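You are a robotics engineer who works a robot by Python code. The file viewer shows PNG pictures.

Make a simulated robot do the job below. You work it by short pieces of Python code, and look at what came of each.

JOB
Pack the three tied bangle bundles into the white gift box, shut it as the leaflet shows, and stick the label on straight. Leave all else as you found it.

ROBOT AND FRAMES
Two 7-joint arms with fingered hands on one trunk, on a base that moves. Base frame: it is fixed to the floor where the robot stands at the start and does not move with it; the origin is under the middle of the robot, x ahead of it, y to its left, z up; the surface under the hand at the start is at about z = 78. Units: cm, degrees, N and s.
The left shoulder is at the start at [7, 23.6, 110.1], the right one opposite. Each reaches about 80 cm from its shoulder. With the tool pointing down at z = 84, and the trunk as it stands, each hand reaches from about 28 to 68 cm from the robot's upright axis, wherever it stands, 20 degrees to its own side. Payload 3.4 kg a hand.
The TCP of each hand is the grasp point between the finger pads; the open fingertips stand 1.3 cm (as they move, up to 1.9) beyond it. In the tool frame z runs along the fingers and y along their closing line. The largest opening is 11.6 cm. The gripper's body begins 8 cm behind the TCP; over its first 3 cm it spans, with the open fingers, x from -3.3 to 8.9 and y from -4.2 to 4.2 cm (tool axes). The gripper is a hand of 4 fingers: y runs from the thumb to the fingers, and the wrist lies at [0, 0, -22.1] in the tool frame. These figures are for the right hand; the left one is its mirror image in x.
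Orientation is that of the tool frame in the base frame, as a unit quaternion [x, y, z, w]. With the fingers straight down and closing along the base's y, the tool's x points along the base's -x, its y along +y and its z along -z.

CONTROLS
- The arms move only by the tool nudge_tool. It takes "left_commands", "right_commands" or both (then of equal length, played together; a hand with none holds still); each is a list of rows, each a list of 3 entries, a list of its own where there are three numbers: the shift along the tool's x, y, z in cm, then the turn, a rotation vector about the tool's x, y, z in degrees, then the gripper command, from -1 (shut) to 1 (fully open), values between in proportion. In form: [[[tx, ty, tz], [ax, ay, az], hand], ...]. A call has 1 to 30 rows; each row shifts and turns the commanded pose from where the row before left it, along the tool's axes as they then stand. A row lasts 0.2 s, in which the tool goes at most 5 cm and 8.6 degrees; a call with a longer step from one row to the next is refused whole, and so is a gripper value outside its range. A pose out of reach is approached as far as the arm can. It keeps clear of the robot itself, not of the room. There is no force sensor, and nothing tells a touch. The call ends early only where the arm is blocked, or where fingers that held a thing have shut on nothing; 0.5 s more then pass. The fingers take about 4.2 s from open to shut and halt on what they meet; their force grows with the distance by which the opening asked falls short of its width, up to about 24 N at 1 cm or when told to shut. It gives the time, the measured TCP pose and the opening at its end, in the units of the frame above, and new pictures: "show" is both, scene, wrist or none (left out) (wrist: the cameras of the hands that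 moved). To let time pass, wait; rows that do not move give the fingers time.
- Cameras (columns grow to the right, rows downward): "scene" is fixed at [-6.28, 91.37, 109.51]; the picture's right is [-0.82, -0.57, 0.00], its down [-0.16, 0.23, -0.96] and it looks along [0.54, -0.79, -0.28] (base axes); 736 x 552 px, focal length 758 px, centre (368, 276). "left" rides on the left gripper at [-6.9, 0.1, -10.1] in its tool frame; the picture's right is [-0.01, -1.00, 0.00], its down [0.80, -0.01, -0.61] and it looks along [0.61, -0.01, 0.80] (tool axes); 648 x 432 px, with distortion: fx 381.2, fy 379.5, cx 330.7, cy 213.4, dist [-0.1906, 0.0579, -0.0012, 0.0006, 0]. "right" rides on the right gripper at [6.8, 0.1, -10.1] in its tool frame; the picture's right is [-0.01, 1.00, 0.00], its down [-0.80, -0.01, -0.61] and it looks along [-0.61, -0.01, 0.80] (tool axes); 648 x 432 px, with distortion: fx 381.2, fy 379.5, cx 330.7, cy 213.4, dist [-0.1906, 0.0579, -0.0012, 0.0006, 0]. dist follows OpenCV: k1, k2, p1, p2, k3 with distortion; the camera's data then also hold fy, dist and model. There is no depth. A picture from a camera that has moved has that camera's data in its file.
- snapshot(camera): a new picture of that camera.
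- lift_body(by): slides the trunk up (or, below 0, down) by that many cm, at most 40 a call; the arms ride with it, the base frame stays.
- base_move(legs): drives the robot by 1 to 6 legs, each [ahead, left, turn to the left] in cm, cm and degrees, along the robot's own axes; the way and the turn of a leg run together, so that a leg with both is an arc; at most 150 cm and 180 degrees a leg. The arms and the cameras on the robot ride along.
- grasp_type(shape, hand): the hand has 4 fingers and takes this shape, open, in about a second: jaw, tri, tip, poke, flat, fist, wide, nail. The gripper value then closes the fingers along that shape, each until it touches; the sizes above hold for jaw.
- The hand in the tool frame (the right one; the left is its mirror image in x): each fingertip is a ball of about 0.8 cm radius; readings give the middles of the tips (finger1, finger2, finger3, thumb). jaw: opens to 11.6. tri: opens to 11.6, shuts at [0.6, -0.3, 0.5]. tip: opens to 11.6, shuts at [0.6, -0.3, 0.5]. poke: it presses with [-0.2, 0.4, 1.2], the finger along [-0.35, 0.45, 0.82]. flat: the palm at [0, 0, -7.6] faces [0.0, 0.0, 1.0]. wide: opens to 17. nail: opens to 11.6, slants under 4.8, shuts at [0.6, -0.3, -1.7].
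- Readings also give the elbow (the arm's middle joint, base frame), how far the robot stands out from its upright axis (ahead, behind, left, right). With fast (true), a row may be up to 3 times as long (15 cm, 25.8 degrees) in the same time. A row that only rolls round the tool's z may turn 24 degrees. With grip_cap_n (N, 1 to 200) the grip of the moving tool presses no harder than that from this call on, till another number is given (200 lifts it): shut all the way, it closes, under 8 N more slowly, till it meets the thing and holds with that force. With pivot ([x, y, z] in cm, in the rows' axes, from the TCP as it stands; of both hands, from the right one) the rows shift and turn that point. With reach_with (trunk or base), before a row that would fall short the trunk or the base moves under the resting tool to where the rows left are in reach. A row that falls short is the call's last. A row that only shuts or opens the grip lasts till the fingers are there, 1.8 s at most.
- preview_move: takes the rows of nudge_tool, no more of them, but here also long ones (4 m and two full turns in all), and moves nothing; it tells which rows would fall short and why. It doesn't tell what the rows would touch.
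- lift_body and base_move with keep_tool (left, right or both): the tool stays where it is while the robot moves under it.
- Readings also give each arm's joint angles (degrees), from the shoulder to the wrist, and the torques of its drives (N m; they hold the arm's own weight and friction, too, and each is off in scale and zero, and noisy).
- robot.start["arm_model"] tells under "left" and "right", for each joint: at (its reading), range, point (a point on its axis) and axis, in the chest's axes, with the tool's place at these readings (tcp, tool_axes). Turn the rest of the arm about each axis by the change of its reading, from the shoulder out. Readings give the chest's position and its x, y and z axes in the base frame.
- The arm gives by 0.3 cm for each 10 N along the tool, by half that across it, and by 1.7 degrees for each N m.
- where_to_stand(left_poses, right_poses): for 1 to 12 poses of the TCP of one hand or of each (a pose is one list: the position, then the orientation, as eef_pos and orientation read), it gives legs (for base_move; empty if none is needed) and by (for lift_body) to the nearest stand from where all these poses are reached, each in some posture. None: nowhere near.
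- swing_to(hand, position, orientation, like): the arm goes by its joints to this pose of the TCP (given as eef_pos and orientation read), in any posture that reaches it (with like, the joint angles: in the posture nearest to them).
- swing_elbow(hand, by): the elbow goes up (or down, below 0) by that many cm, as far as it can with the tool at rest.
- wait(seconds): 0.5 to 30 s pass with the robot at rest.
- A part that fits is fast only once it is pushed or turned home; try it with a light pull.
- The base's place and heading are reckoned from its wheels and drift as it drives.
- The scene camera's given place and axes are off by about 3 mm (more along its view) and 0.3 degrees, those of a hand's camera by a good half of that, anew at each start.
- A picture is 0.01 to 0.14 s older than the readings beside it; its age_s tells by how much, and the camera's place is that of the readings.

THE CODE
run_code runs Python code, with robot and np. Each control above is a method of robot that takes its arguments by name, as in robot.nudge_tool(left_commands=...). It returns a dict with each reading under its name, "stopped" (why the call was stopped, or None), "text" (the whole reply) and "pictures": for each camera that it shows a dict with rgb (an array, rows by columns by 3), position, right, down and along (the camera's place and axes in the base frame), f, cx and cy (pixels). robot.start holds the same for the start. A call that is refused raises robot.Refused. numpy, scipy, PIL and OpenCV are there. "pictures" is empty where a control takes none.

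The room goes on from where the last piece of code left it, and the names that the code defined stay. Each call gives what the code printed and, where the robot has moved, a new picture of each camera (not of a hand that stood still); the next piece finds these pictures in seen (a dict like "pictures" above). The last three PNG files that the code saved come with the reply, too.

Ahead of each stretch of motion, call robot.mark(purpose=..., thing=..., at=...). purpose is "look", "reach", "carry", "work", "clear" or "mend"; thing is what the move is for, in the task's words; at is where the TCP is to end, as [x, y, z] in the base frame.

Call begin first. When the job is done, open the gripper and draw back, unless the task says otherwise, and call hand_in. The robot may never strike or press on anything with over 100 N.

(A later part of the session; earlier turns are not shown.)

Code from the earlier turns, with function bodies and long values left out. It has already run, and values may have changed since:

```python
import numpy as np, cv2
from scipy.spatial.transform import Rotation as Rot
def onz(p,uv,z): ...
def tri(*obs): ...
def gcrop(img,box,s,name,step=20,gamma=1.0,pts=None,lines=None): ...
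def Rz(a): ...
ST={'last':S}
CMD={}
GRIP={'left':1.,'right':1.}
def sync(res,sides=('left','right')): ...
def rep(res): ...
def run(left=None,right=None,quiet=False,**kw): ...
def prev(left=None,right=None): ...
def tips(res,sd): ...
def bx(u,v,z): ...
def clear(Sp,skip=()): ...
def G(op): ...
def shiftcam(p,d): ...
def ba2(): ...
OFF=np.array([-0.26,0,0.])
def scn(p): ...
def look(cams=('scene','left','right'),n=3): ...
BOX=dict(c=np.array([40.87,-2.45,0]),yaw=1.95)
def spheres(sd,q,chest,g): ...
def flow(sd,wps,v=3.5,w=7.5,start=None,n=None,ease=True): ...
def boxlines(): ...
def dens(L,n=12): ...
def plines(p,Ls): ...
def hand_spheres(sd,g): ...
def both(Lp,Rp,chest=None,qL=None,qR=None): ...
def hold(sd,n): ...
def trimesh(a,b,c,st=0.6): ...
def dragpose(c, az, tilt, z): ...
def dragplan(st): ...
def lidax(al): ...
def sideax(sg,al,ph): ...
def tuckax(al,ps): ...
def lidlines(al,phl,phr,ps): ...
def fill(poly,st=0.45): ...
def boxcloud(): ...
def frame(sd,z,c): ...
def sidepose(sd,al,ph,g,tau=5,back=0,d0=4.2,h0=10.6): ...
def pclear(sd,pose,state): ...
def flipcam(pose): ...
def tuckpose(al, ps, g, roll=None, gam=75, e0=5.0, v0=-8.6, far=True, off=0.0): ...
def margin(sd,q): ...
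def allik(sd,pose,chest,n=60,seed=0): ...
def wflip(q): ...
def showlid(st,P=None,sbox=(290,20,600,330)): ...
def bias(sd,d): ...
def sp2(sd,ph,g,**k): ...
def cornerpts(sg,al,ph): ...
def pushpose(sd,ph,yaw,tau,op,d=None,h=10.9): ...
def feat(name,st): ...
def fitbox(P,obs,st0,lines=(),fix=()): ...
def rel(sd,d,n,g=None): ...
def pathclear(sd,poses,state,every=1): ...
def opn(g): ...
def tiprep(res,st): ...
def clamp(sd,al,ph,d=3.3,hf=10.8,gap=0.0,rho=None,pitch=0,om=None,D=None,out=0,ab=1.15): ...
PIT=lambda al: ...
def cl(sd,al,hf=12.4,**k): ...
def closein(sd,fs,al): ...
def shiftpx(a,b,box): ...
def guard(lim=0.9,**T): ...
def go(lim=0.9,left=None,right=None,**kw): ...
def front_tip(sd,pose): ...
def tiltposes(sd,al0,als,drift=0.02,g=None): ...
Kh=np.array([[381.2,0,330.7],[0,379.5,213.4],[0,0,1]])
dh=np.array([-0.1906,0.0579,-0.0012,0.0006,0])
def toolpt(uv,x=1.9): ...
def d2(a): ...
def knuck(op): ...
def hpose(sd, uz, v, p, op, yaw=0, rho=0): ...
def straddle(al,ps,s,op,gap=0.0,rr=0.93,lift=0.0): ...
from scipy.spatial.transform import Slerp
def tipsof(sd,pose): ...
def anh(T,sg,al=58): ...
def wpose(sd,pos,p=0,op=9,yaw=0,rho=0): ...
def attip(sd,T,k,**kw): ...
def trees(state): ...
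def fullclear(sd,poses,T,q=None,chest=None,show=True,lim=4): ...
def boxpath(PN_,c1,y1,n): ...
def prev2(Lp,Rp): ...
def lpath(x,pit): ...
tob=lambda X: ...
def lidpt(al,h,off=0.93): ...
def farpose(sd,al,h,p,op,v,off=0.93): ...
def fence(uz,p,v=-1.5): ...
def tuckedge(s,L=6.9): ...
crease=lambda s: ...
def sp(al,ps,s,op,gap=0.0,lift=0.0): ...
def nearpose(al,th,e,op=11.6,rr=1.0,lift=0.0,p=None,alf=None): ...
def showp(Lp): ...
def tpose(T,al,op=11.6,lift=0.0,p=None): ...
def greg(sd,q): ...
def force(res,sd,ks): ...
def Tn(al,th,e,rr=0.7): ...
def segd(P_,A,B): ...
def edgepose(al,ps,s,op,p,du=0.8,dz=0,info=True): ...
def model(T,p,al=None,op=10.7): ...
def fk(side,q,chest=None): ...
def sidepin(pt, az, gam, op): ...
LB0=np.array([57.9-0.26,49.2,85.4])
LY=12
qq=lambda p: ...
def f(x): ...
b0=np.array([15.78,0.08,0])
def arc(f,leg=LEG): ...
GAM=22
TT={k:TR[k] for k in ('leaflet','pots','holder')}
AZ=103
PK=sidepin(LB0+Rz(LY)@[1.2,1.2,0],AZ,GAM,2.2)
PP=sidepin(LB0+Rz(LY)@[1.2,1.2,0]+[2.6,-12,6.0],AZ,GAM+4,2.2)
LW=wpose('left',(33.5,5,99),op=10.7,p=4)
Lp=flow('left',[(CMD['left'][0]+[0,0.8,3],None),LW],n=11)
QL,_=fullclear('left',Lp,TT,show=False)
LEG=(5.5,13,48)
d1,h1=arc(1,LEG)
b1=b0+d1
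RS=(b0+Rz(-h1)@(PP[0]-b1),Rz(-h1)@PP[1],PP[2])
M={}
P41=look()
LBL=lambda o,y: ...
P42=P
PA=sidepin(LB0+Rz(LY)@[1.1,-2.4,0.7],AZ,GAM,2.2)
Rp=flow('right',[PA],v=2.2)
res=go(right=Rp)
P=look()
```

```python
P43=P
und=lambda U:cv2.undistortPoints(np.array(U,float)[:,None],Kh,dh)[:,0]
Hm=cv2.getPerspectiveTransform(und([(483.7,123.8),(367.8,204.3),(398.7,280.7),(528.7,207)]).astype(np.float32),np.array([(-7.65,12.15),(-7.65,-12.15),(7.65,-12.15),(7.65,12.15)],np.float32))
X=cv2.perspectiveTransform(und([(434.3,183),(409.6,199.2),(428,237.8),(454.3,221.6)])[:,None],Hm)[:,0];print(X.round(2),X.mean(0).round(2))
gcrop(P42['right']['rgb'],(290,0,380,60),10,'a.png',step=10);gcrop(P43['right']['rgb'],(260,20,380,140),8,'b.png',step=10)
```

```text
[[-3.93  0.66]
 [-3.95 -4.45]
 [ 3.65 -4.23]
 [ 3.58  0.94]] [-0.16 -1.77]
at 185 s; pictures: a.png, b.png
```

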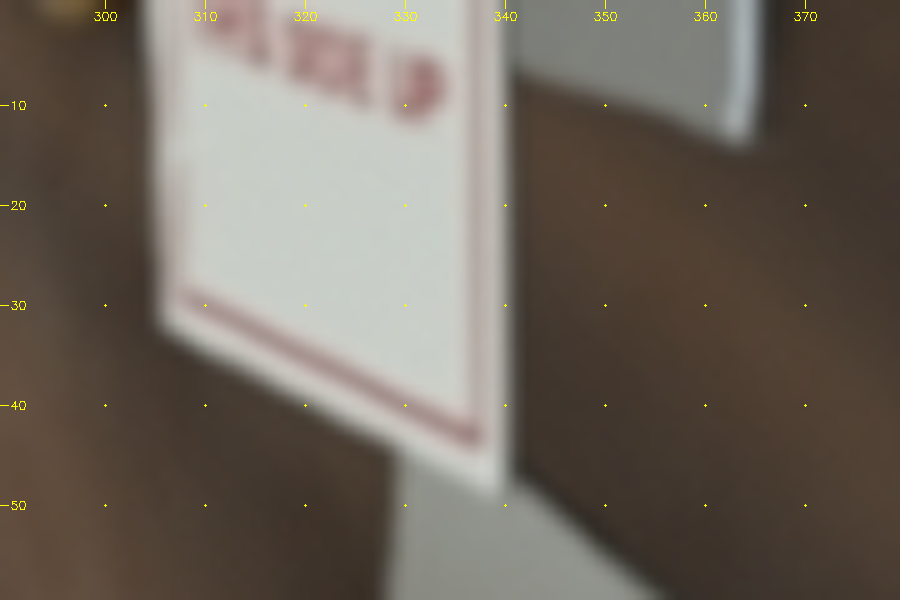

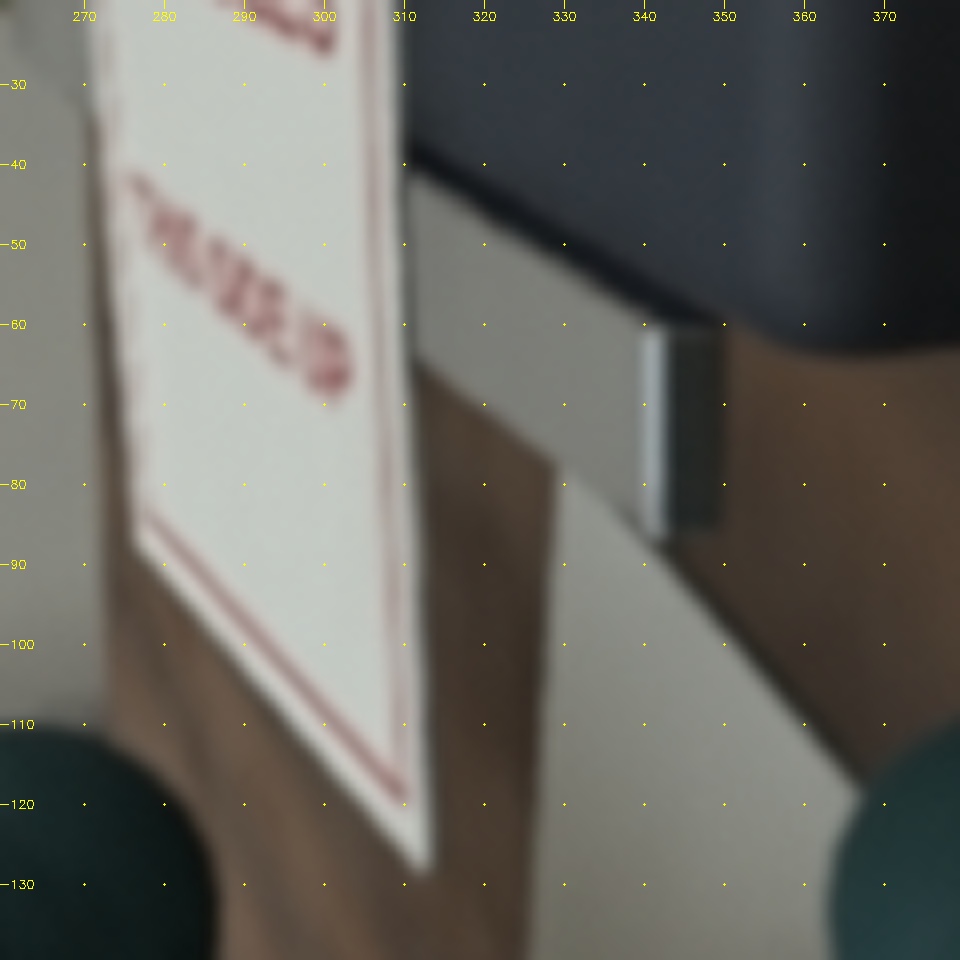

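```python
A_=tri((P42['right'],(340.7,49.7)),(P43['right'],(313.3,129.7)));B_=tri((P42['right'],(305.5,32)),(P43['right'],(276.3,88)));C_=tri((P42['right'],(364.5,14.3)),(P43['right'],(342.5,88)))
print(A_,B_,C_,np.linalg.norm(A_[0]-B_[0]),np.degrees(np.arctan2(*(B_[0]-A_[0])[[1,0]]))-90)
print(tri((P42['right'],(337.3,44)),(P43['right'],(310,119.5))),tri((P42['right'],(307,28)),(P43['right'],(277,82.7))))
print(tips(res,'right').round(2).tolist(),res['right_fingertips'],(C_[0]-A_[0])@Rz(LY))
```

```text
(array([57.19, 49.75, 85.29]), [0.04, 0.04]) (array([55.97, 55.04, 85.3 ]), [0.03, 0.03]) (array([60.04, 48.05, 85.1 ]), [0.05, 0.05]) 5.430416306268973 12.935792616662937
(array([57.26, 50.34, 85.23]), [0.05, 0.05]) (array([56.36, 54.87, 85.29]), [0.01, 0.01])
[[59.43, 46.41, 84.21], [55.72, 45.57, 84.2], [55.4, 46.96, 87.7], [59.11, 47.91, 87.8]] [[1.9, 1.87, 0.51], [-1.9, 1.86, 0.53], [-1.89, -1.91, 0.52], [1.94, -2.03, 0.57]] [ 2.43 -2.26 -0.19]
at 185 s; pictures: none, as the robot has not moved
```

```python
LB0=np.array([57.15,49.85,85.3]);LY=12.5
PK=sidepin(LB0+Rz(LY)@[1.05,1.3,0.08],AZ,GAM,1.6)
Rp=flow('right',[sidepin(LB0+Rz(LY)@[1.05,-0.6,0.25],AZ,GAM,2.0),PK],n=5)
Q,_=fullclear('right',Rp,TT,lim=6)
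robot.mark(purpose='reach',thing='label',at=PK[0].tolist())
res=go(right=Rp)
Pa=look(('right',));print(tips(res,'right').round(2).tolist())
res=run(right=[(PK[0],PK[1],-1)],grip_cap_n=10);print(res['right_fingertips'])
P=look()
gcrop(Pa['right']['rgb'],(160,0,500,300),3,'a.png');gcrop(P['right']['rgb'],(160,0,500,300),3,'b.png');gcrop(P['scene']['rgb'],(0,260,100,360),8,'c.png',gamma=0.7)
```

```text
right leaflet [5.4 4.5 3.6 2.9 2.5]
  right holder [1.9 1.9 1.9 1.7 1.6]
  ikerr 0.0 q end [  22.   12.  -36.   40.  -52.   36. -119.] j5 min -53.0 j6 max 36.0
guard right 1.6 ik 0.0
t 186.7 stopped None chest [15.64, 13.73, 137.29] base [15.17, 13.4, 49.0]
left [23.47, 30.17, 98.88] err [-0.03 -0.01  0.01] [0. 0. 0.] open 10.72 q [56.3, 28.3, -104.9, 135.0, -128.6, 89.6, 110.6] elbow [8.04, 56.59, 122.68]
right [56.34, 50.51, 85.54] err [ 0.19  0.04 -0.03] [-0.06 -0.14 -0.07] open 1.47 q [21.7, 13.0, -36.9, 42.1, -52.9, 35.6, -118.0] elbow [49.4, 9.34, 113.06]
[[58.21, 50.78, 83.81], [54.47, 49.92, 83.83], [54.25, 51.1, 86.9], [57.91, 51.95, 86.86]]
t 188.1 stopped None chest [15.72, 13.83, 137.23] base [15.16, 13.4, 49.0]
left [23.46, 30.21, 98.87] err [-0.04  0.03  0.  ] [0. 0. 0.] open 10.72 q [56.3, 28.3, -104.9, 135.0, -128.6, 89.6, 110.6] elbow [8.04, 56.59, 122.68]
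right [56.25, 50.48, 85.5] err [ 0.1   0.01 -0.07] [-0.06 -0.11  0.09] open 0.02 q [21.8, 12.9, -36.8, 41.9, -52.9, 35.7, -118.1] elbow [49.47, 9.45, 113.15]
[[1.95, 0.54, 0.45], [-1.83, 0.44, 0.47], [-1.93, -0.56, 0.38], [1.89, -0.72, 0.42]]
at 188 s; pictures: scene, right, a.png, b.png, c.png
```

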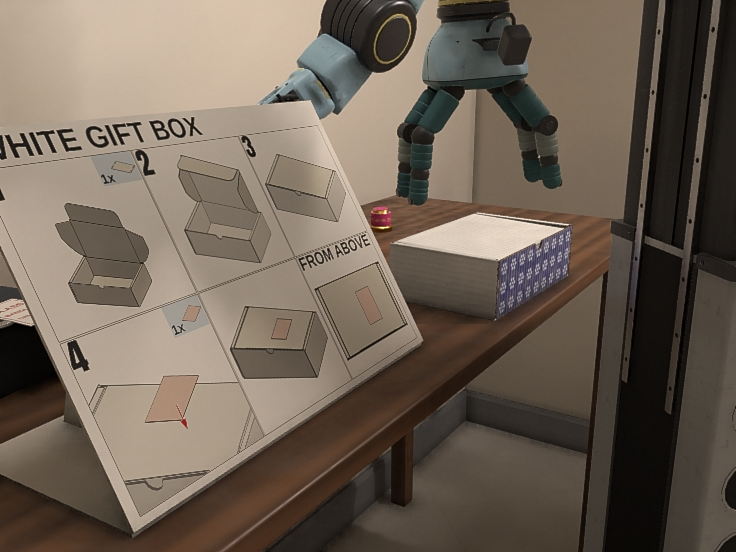

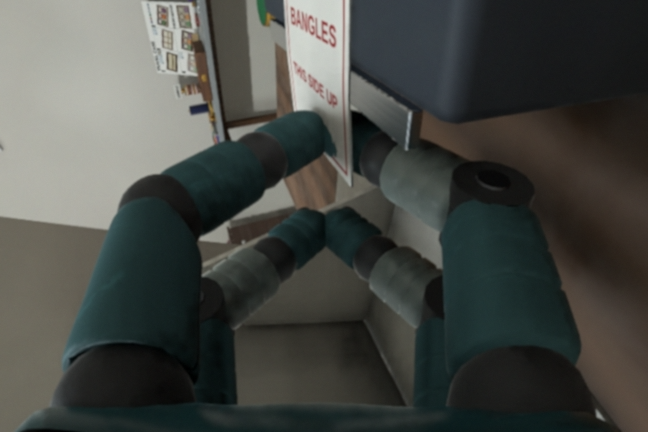

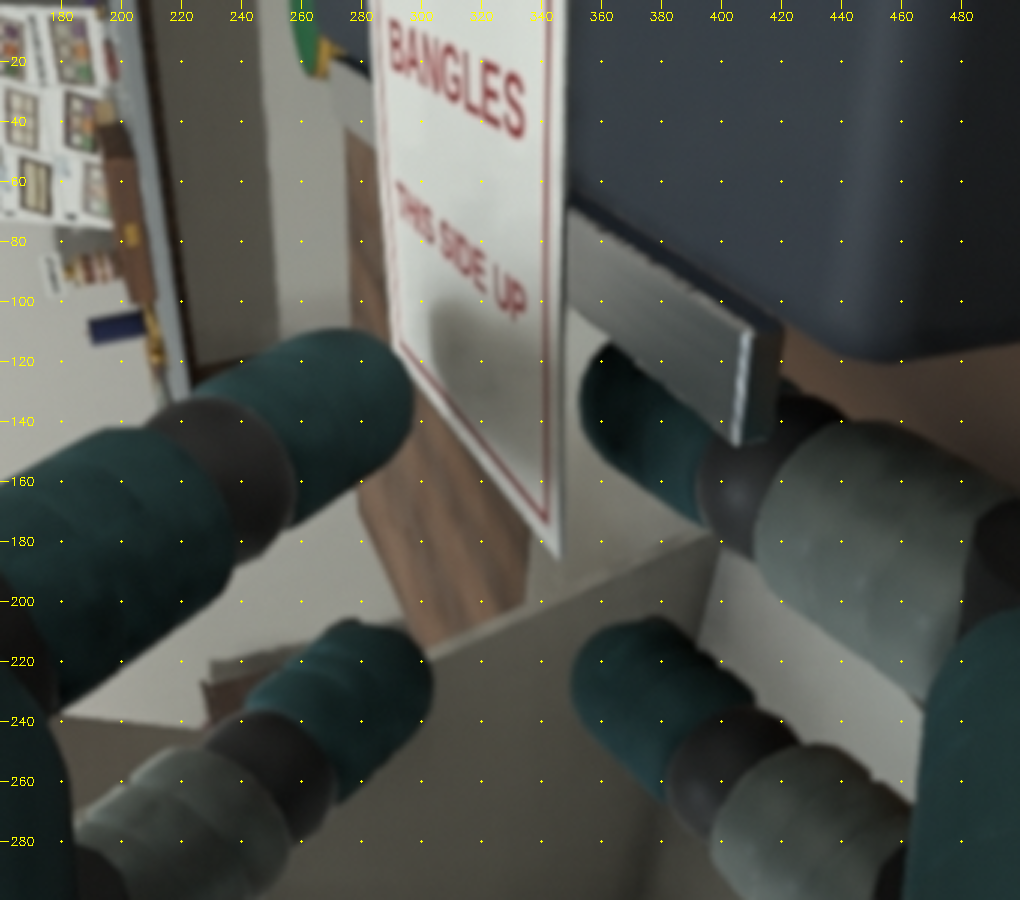

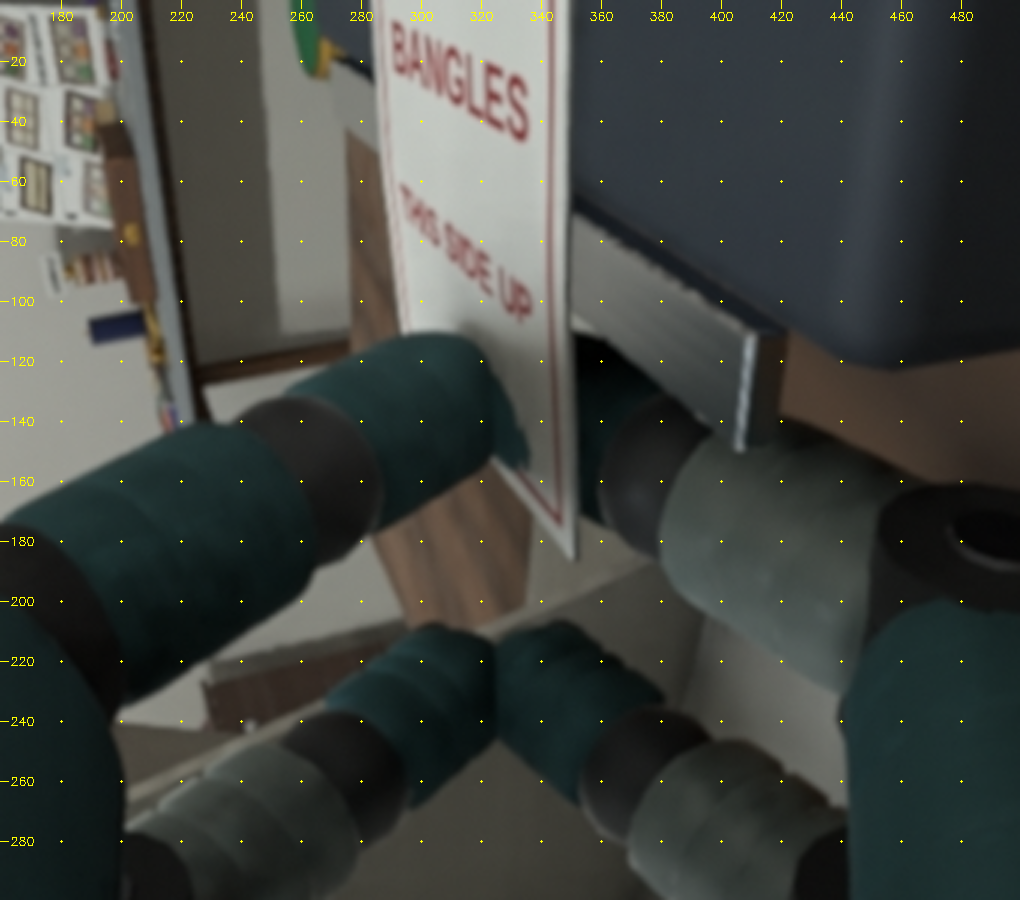

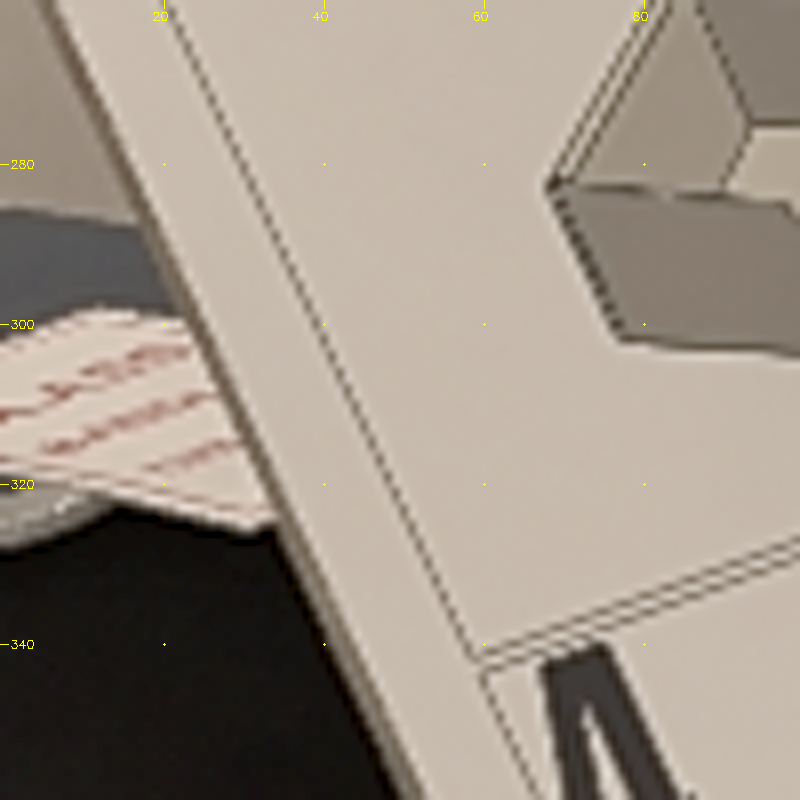

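```python
P44=P;RES44=res
Rp=[(PK[0]+Rz(LY)@np.array(d),PK[1],-1) for d in ((0.03,0,0.3),(0.1,0,0.7),(0.15,0,1.1),(0.2,0,1.5),(0.2,0,1.9))]
robot.mark(purpose='carry',thing='label',at=Rp[-1][0].tolist())
res=go(right=Rp,lim=0.5);print(res['right_fingertips'],force(res,'right',(0,3)))
P=look()
gcrop(P['right']['rgb'],(160,0,560,300),3,'b.png');gcrop(P['scene']['rgb'],(0,260,100,360),8,'c.png',gamma=0.7)
```

```text
guard right 1.4 ik 0.0
t 189.6 stopped None chest [15.73, 13.79, 137.23] base [15.17, 13.4, 49.0]
left [23.47, 30.19, 98.87] err [-0.03  0.01  0.  ] [0. 0. 0.] open 10.72 q [56.3, 28.3, -104.9, 135.0, -128.6, 89.6, 110.6] elbow [8.04, 56.59, 122.68]
right [56.49, 50.5, 87.41] err [ 0.15 -0.01 -0.06] [-0.07 -0.05 -0.  ] open 0.02 q [20.4, 17.1, -39.6, 50.8, -54.6, 32.1, -111.2] elbow [50.19, 7.43, 112.83]
[[1.85, 0.54, 0.35], [-1.83, 0.44, 0.47], [-1.93, -0.56, 0.38], [1.89, -0.72, 0.42]] (array([ 0.4,  0.4, -3.3]), array([-0.8,  0.1, -0. ,  0.5,  0.1, -0.1,  0.1]))
at 190 s; pictures: scene, right, b.png, c.png
```

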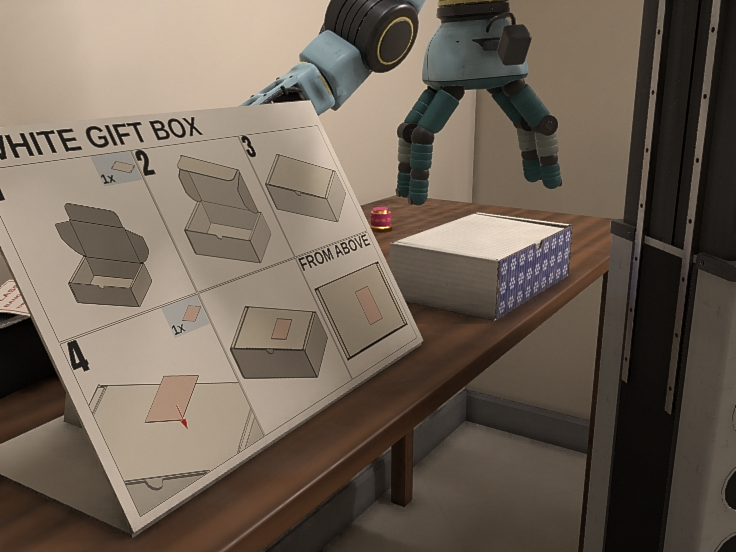

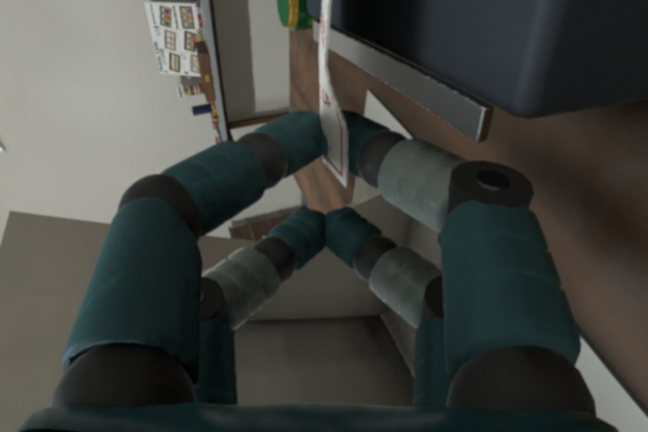

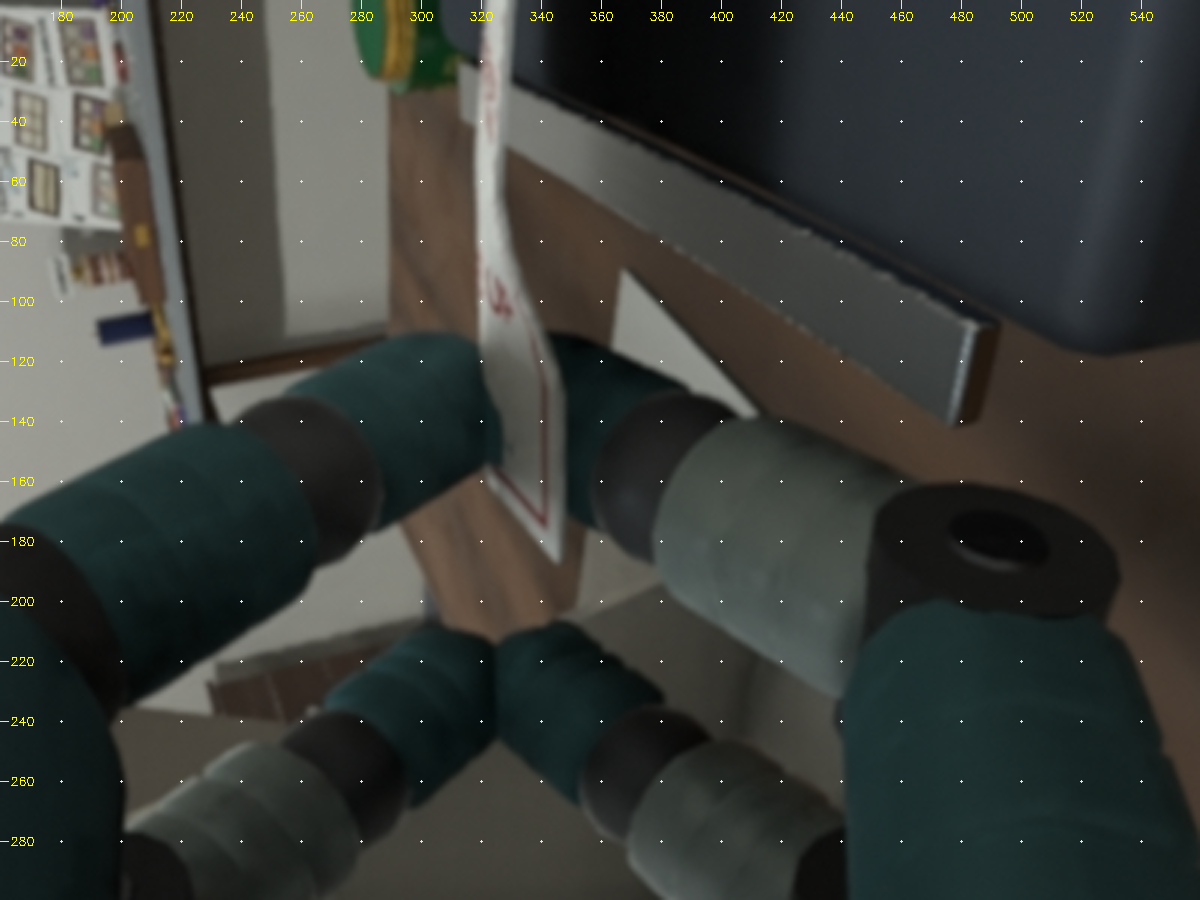

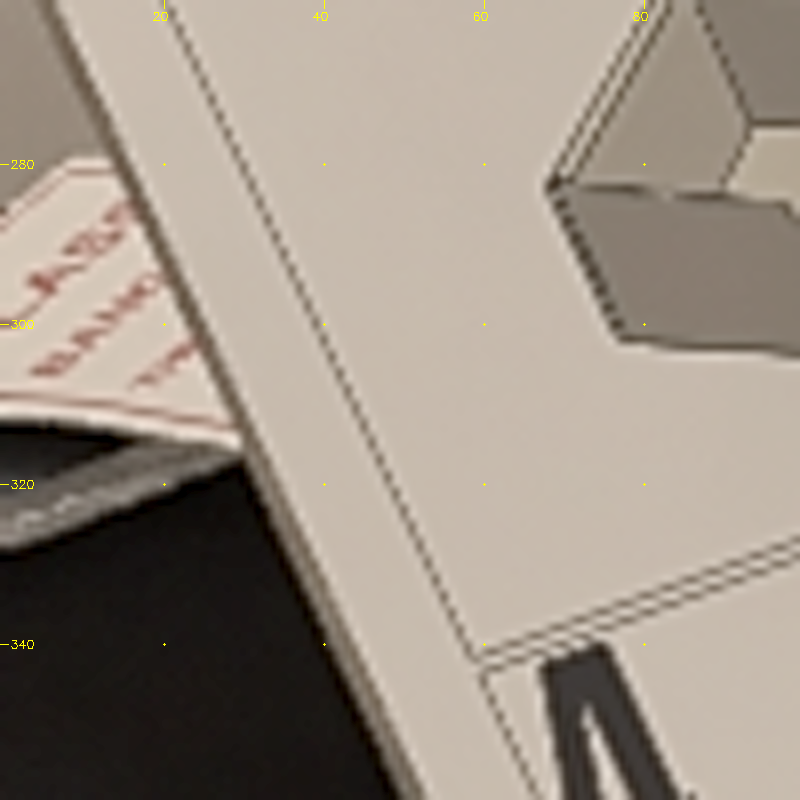

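```python
P45=P
PB=sidepin(LB0+Rz(LY)@[1.05,1.3,0]+[2.2,-11,6.5],AZ,GAM+6,0);PB=(PB[0],PB[1],-1)
Rp=flow('right',[(CMD['right'][0]+[-0.1,-1.5,2.2],None,-1),PB],v=2.6);QR,_=fullclear('right',Rp,TT,lim=6);prev(right=Rp)
b1=np.array([15.17,13.4,0]);h1=49.0;c1=np.array(res['chest position'])
for tgt in ((13,0,0),(10,1,0)):
    dh_=tgt[2]-h1;leg=Rz(-h1-dh_/2)@(np.array([*tgt[:2],0])-b1)/np.sinc(np.radians(dh_)/2/np.pi);LEG=(leg[0],leg[1],dh_);M={}
    for f_ in np.linspace(0,1,17):
        d,h=arc(f_,LEG);ch=(*(b1+Rz(h1)@d+Rz(h)@(c1-b1)),h1+h)
        for sd,q in (('right',QR[-1]),('left',res['left_joint angles'])):
            A=np.vstack(spheres(sd,q,ch,GRIP[sd]))
            if sd=='right':
                t,R,_,_=fk(sd,q,ch);A=np.vstack([A]+[np.r_[t+R@[a,0.3,b],0.5] for a in (1,5,8.6) for b in (-0.8,4.3)])
            for k,T in TT.items():M[sd+k]=min(M.get(sd+k,99),round(float((T.query(A[:,:3])[0]-A[:,3]).min()),1))
    t,R,_,_=fk('right',QR[-1],ch);print(np.round(LEG,1),M,t,fk('left',res['left_joint angles'],ch)[0])
    PL=sidepin(bx(-2.9,-2.5,87.7),AZ-LY+BOX['yaw'],38,0)
    fullclear('right',flow('right',[(PL[0]+[0,0,3],PL[1]),PL],start=(t,R,-1)),TT,q=QR[-1],chest=ch)
```

```text
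right leaflet [3.9 5.  6.  7.1 8.3 9.  8.9]
  right holder [1.7 2.8 4.2 5.3 6.3 7.4 8.2]
  ikerr 0.0 q end [  9.  47. -45.  86. -57.  22. -91.] j5 min -59.0 j6 max 31.0
right every row is in reach
right fingertips at the last pose, as now bent (base frame): [[60.2, 40.0, 91.3], [56.5, 39.1, 91.3], [56.4, 39.6, 92.3], [60.1, 40.5, 92.4]]
[ -7.8 -11.6 -49. ] {'rightleaflet': 8.9, 'rightpots': 6.1, 'rightholder': 4.7, 'rightbox': 11.5, 'leftleaflet': 7.3, 'leftpots': 29.0, 'leftholder': 36.1, 'leftbox': 11.6} [ 61.01 -15.47  92.03] [30.93  4.87 99.  ]
  right box [9.6 6.3 3.8 3.6 3.6 3.6 3.6 3.6 3.5 3.4 3.3 1.7 0.3]
  ikerr 0.0 q end [ 12.  57. -81. 110. -91.  15. -77.] j5 min -103.0 j6 max 21.0
[-10.2  -9.4 -49. ] {'rightleaflet': 8.9, 'rightpots': 6.1, 'rightholder': 4.7, 'rightbox': 8.6, 'leftleaflet': 8.6, 'leftpots': 31.6, 'leftholder': 36.6, 'leftbox': 11.6} [ 58.01 -14.47  92.03] [27.93  5.87 99.  ]
  right box [6.9 4.3 3.6 3.6 3.6 3.6 3.6 3.5 3.4 3.3 1.7 0.3]
  ikerr 0.0 q end [  9.  56. -73. 108. -84.  21. -83.] j5 min -90.0 j6 max 21.0
at 190 s; pictures: scene
```

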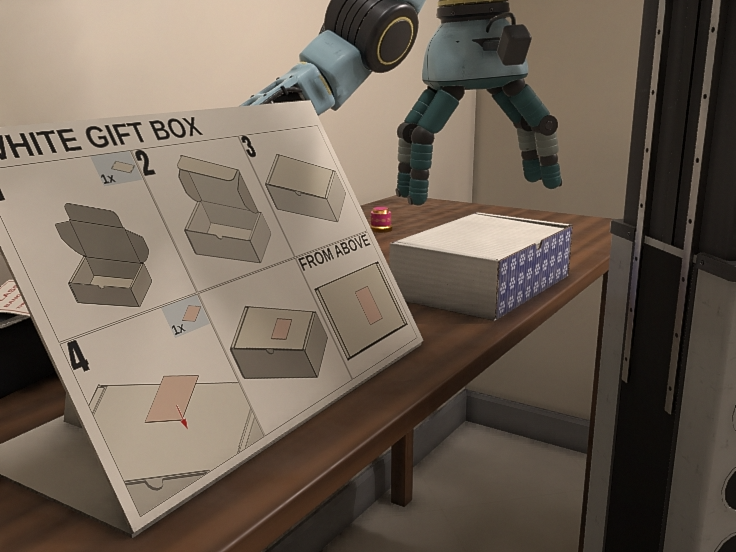

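```python
robot.mark(purpose='carry',thing='label',at=PL[0].tolist())
res=go(right=Rp);print(res['right_fingertips'])
P=look(('scene','right'))
gcrop(P['right']['rgb'],(160,0,560,300),3,'b.png');gcrop(P['scene']['rgb'],(0,260,140,520),4,'c.png',gamma=0.6)
```

```text
guard right 1.7 ik 0.0
t 191.6 stopped None chest [15.78, 13.72, 137.26] base [15.16, 13.4, 49.0]
left [23.52, 30.16, 98.87] err [ 0.02 -0.02  0.  ] [0. 0. 0.] open 10.72 q [56.3, 28.3, -104.8, 134.9, -128.5, 89.5, 110.5] elbow [8.14, 56.66, 122.48]
right [58.44, 39.29, 91.94] err [ 0.1  -0.2  -0.09] [0.06 0.02 0.14] open 0.02 q [8.7, 46.7, -44.5, 86.4, -57.3, 22.6, -90.9] elbow [55.06, -5.1, 117.96]
[[1.85, 0.54, 0.35], [-1.83, 0.44, 0.47], [-1.93, -0.56, 0.38], [1.89, -0.72, 0.42]]
at 192 s; pictures: scene, right, b.png, c.png
```

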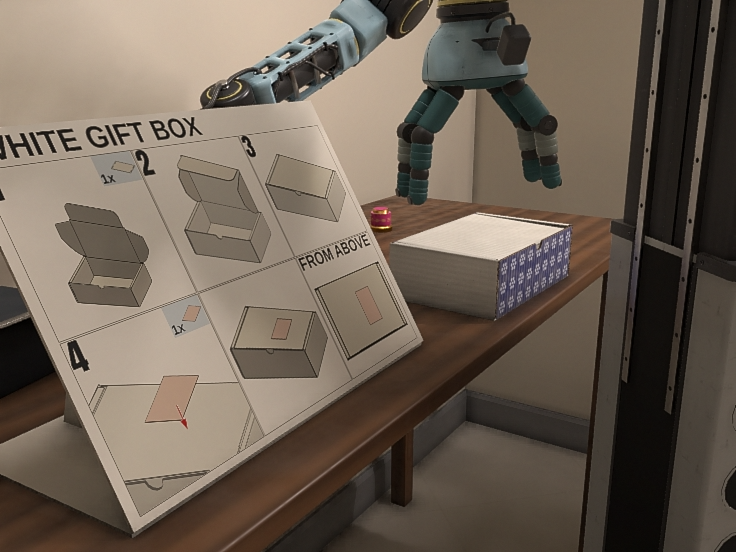

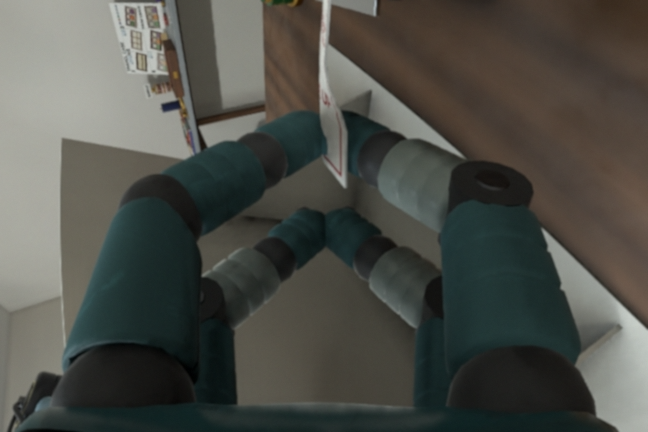

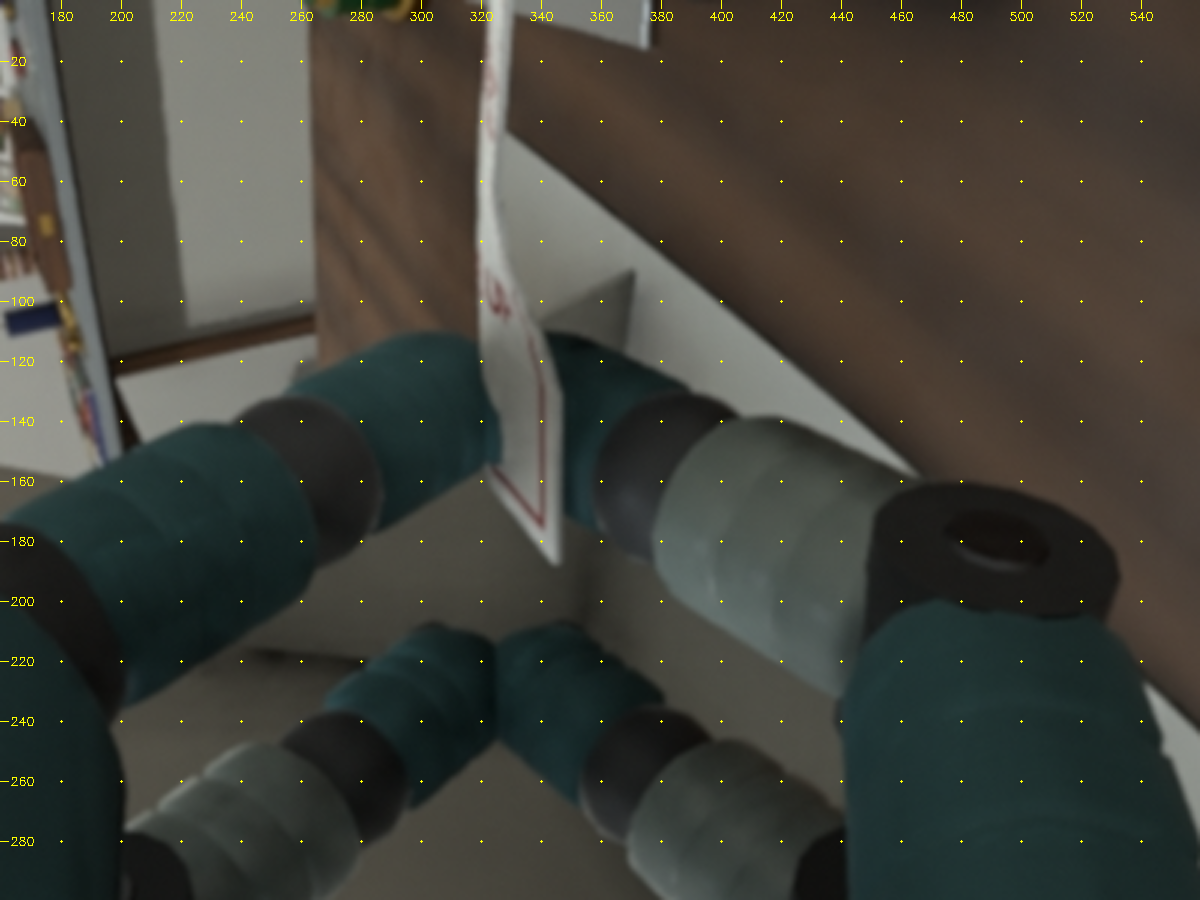

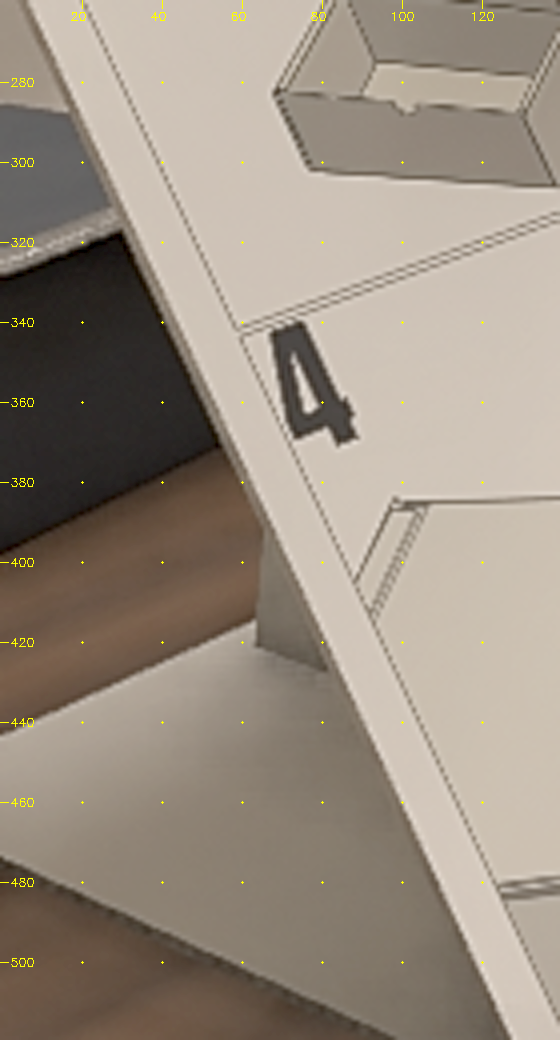

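```python
tgt=(12.5,0.5,0);dh_=tgt[2]-h1;leg=Rz(-h1-dh_/2)@(np.array([*tgt[:2],0])-b1)/np.sinc(np.radians(dh_)/2/np.pi);LEG=[float(leg[0]),float(leg[1]),float(dh_)];print(LEG)
res=robot.base_move(legs=[LEG]);ST['last']=res;sync(res);rep(res);print(GRIP)
P=look()
gcrop(P['left']['rgb'],(0,0,648,432),2,'a.png',step=40,lines=plines(P['left'],boxlines()[:2]))
```

```text
[-8.02136074977779, -10.962298364250337, -49.0]
t 194.1 stopped None chest [12.96, 0.35, 137.3] base [12.57, 0.5, -1.2]
left [30.47, 5.23, 98.91] err [0. 0. 0.] [0. 0. 0.] open 10.72 q [56.4, 28.5, -104.8, 135.0, -128.5, 89.5, 110.4] elbow [41.09, 34.57, 122.5]
right [60.26, -15.63, 91.95] err [0. 0. 0.] [0. 0. 0.] open 0.02 q [8.9, 46.6, -44.7, 86.4, -57.4, 22.6, -90.8] elbow [24.19, -41.73, 117.91]
{'left': 0.8448275862068966, 'right': -1.0}
at 194 s; pictures: scene, right, left, a.png
```

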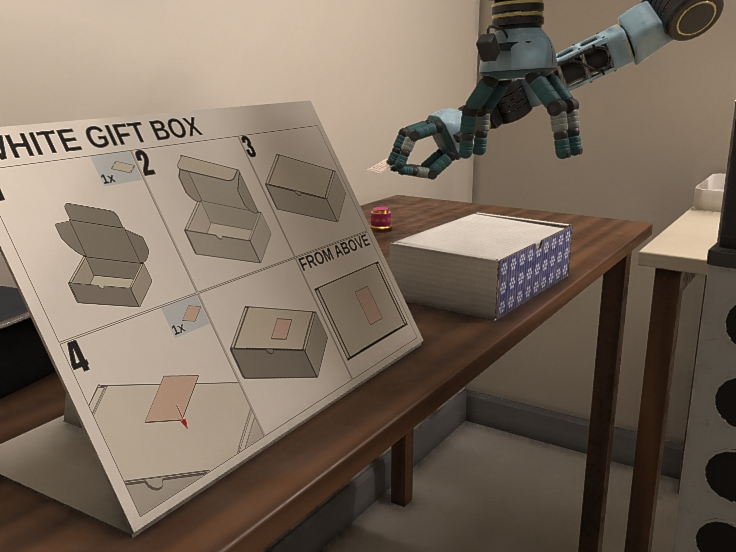

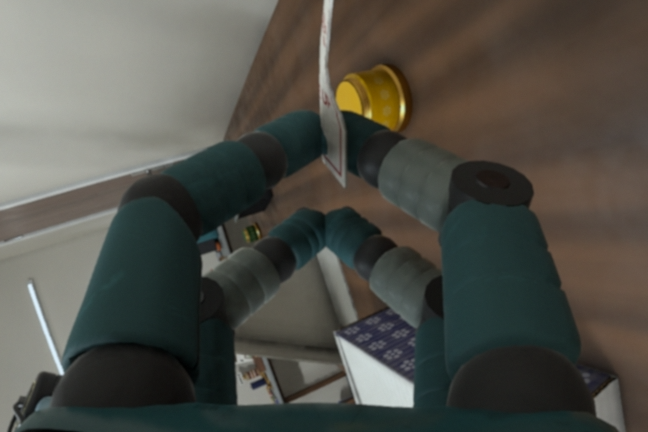

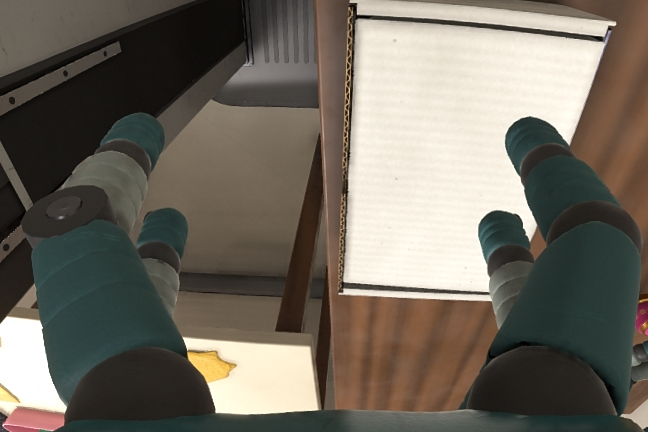

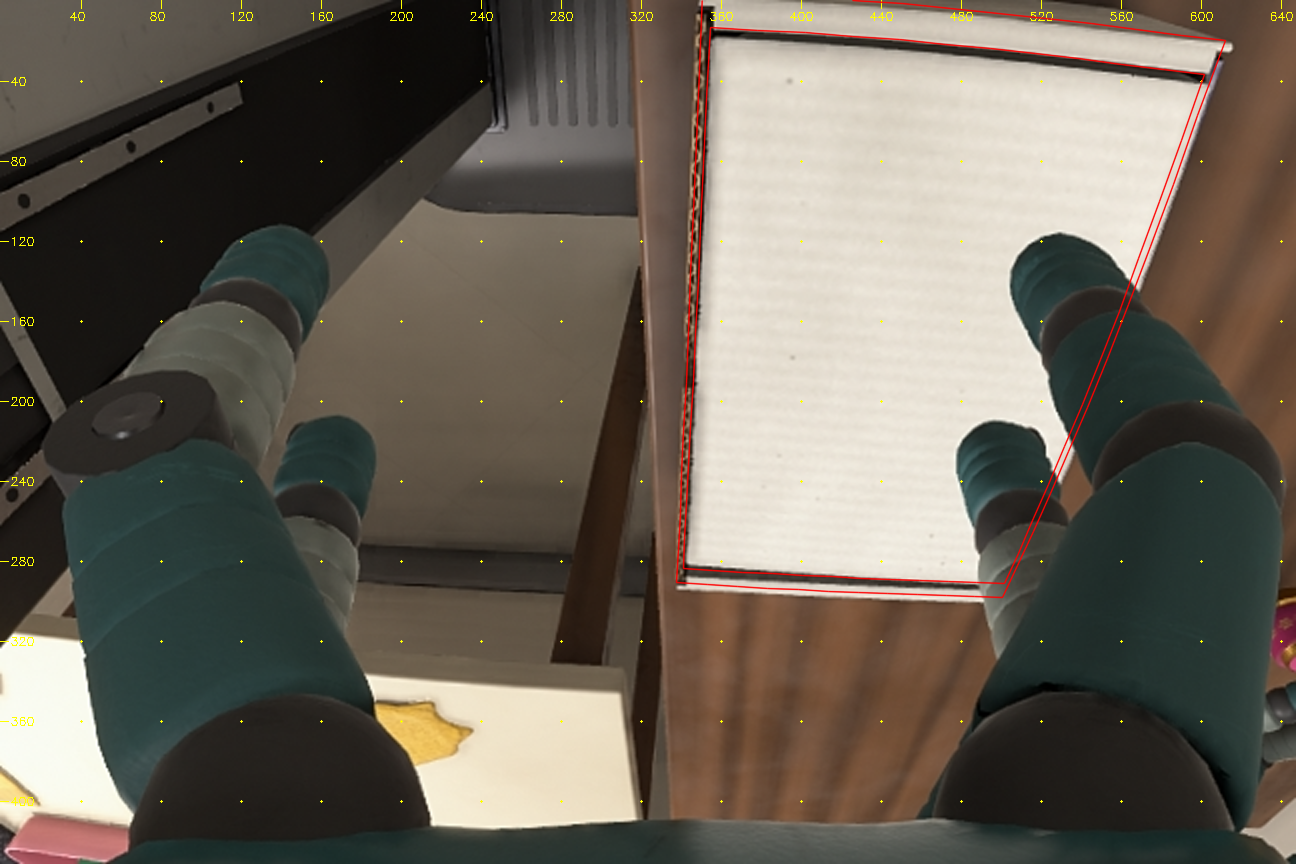

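```python
P46=P;c_old=BOX['c'].copy()
st=fitbox(P,[('left','FLT',(349,3)),('left','BLT',(616,22)),('left','FRT',(337.5,294)),('left','brti',(503,294))][:3],(90,88,88,90),lines=[('left',lambda s:(feat('FRT',s),feat('BRT',s)),(480,300))],fix=(3,4,5,6))
print(OFF);OFF=np.array(OFF)+BOX['c']-c_old;print(OFF)
TGT=np.array([-0.05,-1.9])
def place(pin,gam,daz=0): 
    p_=sidepin(bx(*pin),90.5+BOX['yaw']+daz,gam,0);return p_[0],p_[1],-1
HV=place((-2.8,-2.6,89.2),35)
Rp=flow('right',[(HV[0]+[9,-2,2],Slerp([0,1],Rot.from_matrix([CMD['right'][1],HV[1]]))(0.75).as_matrix(),-1),HV],v=3.0)
LW=wpose('left',(34.5,5,98.5),op=10.7,p=3,yaw=-1)
Lp=flow('left',[LW],n=8)
fullclear('right',Rp,TT);both(Lp,Rp);assert prev2(Lp,Rp)
robot.mark(purpose='carry',thing='label',at=HV[0].tolist())
res=go(left=Lp,right=Rp)
P=look()
TL=lambda z:[[bx(TGT[0]+a*3.85,TGT[1]+b*2.55,z) for a,b in ((-1,-1),(1,-1),(1,1),(-1,1),(-1,-1))]]
gcrop(P['left']['rgb'],(240,0,600,340),3,'a.png',lines=plines(P['left'],boxlines()[:1]+TL(85.5)))
gcrop(P['scene']['rgb'],(380,140,600,290),5,'b.png',lines=plines(P['scene'],boxlines()[:1]+TL(85.5)))
gcrop(P['right']['rgb'],(0,0,648,432),2,'c.png',step=40,lines=plines(P['right'],boxlines()[:1]+TL(85.5)))
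```

```text
box [37.92 -2.88 -0.61] state [90. 88. 88. 90.] res [ 0.7 -1.5 -5.1  1.1  2.4 -0.4  0.7]
[-0.26  0.    0.  ]
[-0.19 -0.28  0.  ]
  right box [9.9 8.1 6.  4.4 3.5 3.4 3.3 3.3 2.9 2.3 1.8 1.5]
  ikerr 0.0 q end [  2.  57. -67. 110. -80.  24. -90.] j5 min -80.0 j6 max 25.0
hand-hand [25.3 22.7 19.7 16.8 14.1 11.8 10.1  9.3  9.2  8.8  9.1  8.8]
every row is in reach
guard left 13.0 ik 0.0
guard right 10.8 ik 0.0
t 196.9 stopped None chest [12.89, 0.42, 137.27] base [12.57, 0.5, -1.2]
left [34.57, 5.12, 98.55] err [0.07 0.12 0.05] [0.03 0.08 0.11] open 10.72 q [58.4, 29.7, -102.2, 130.3, -126.0, 87.2, 104.3] elbow [41.47, 35.03, 123.6]
right [33.2, -5.76, 89.54] err [0.01 0.09 0.05] [ 0.28  0.11 -0.09] open 0.02 q [0.6, 57.5, -65.6, 110.7, -80.5, 23.7, -90.3] elbow [20.2, -44.64, 119.99]
at 197 s; pictures: scene, right, left, a.png, b.png, c.png
```

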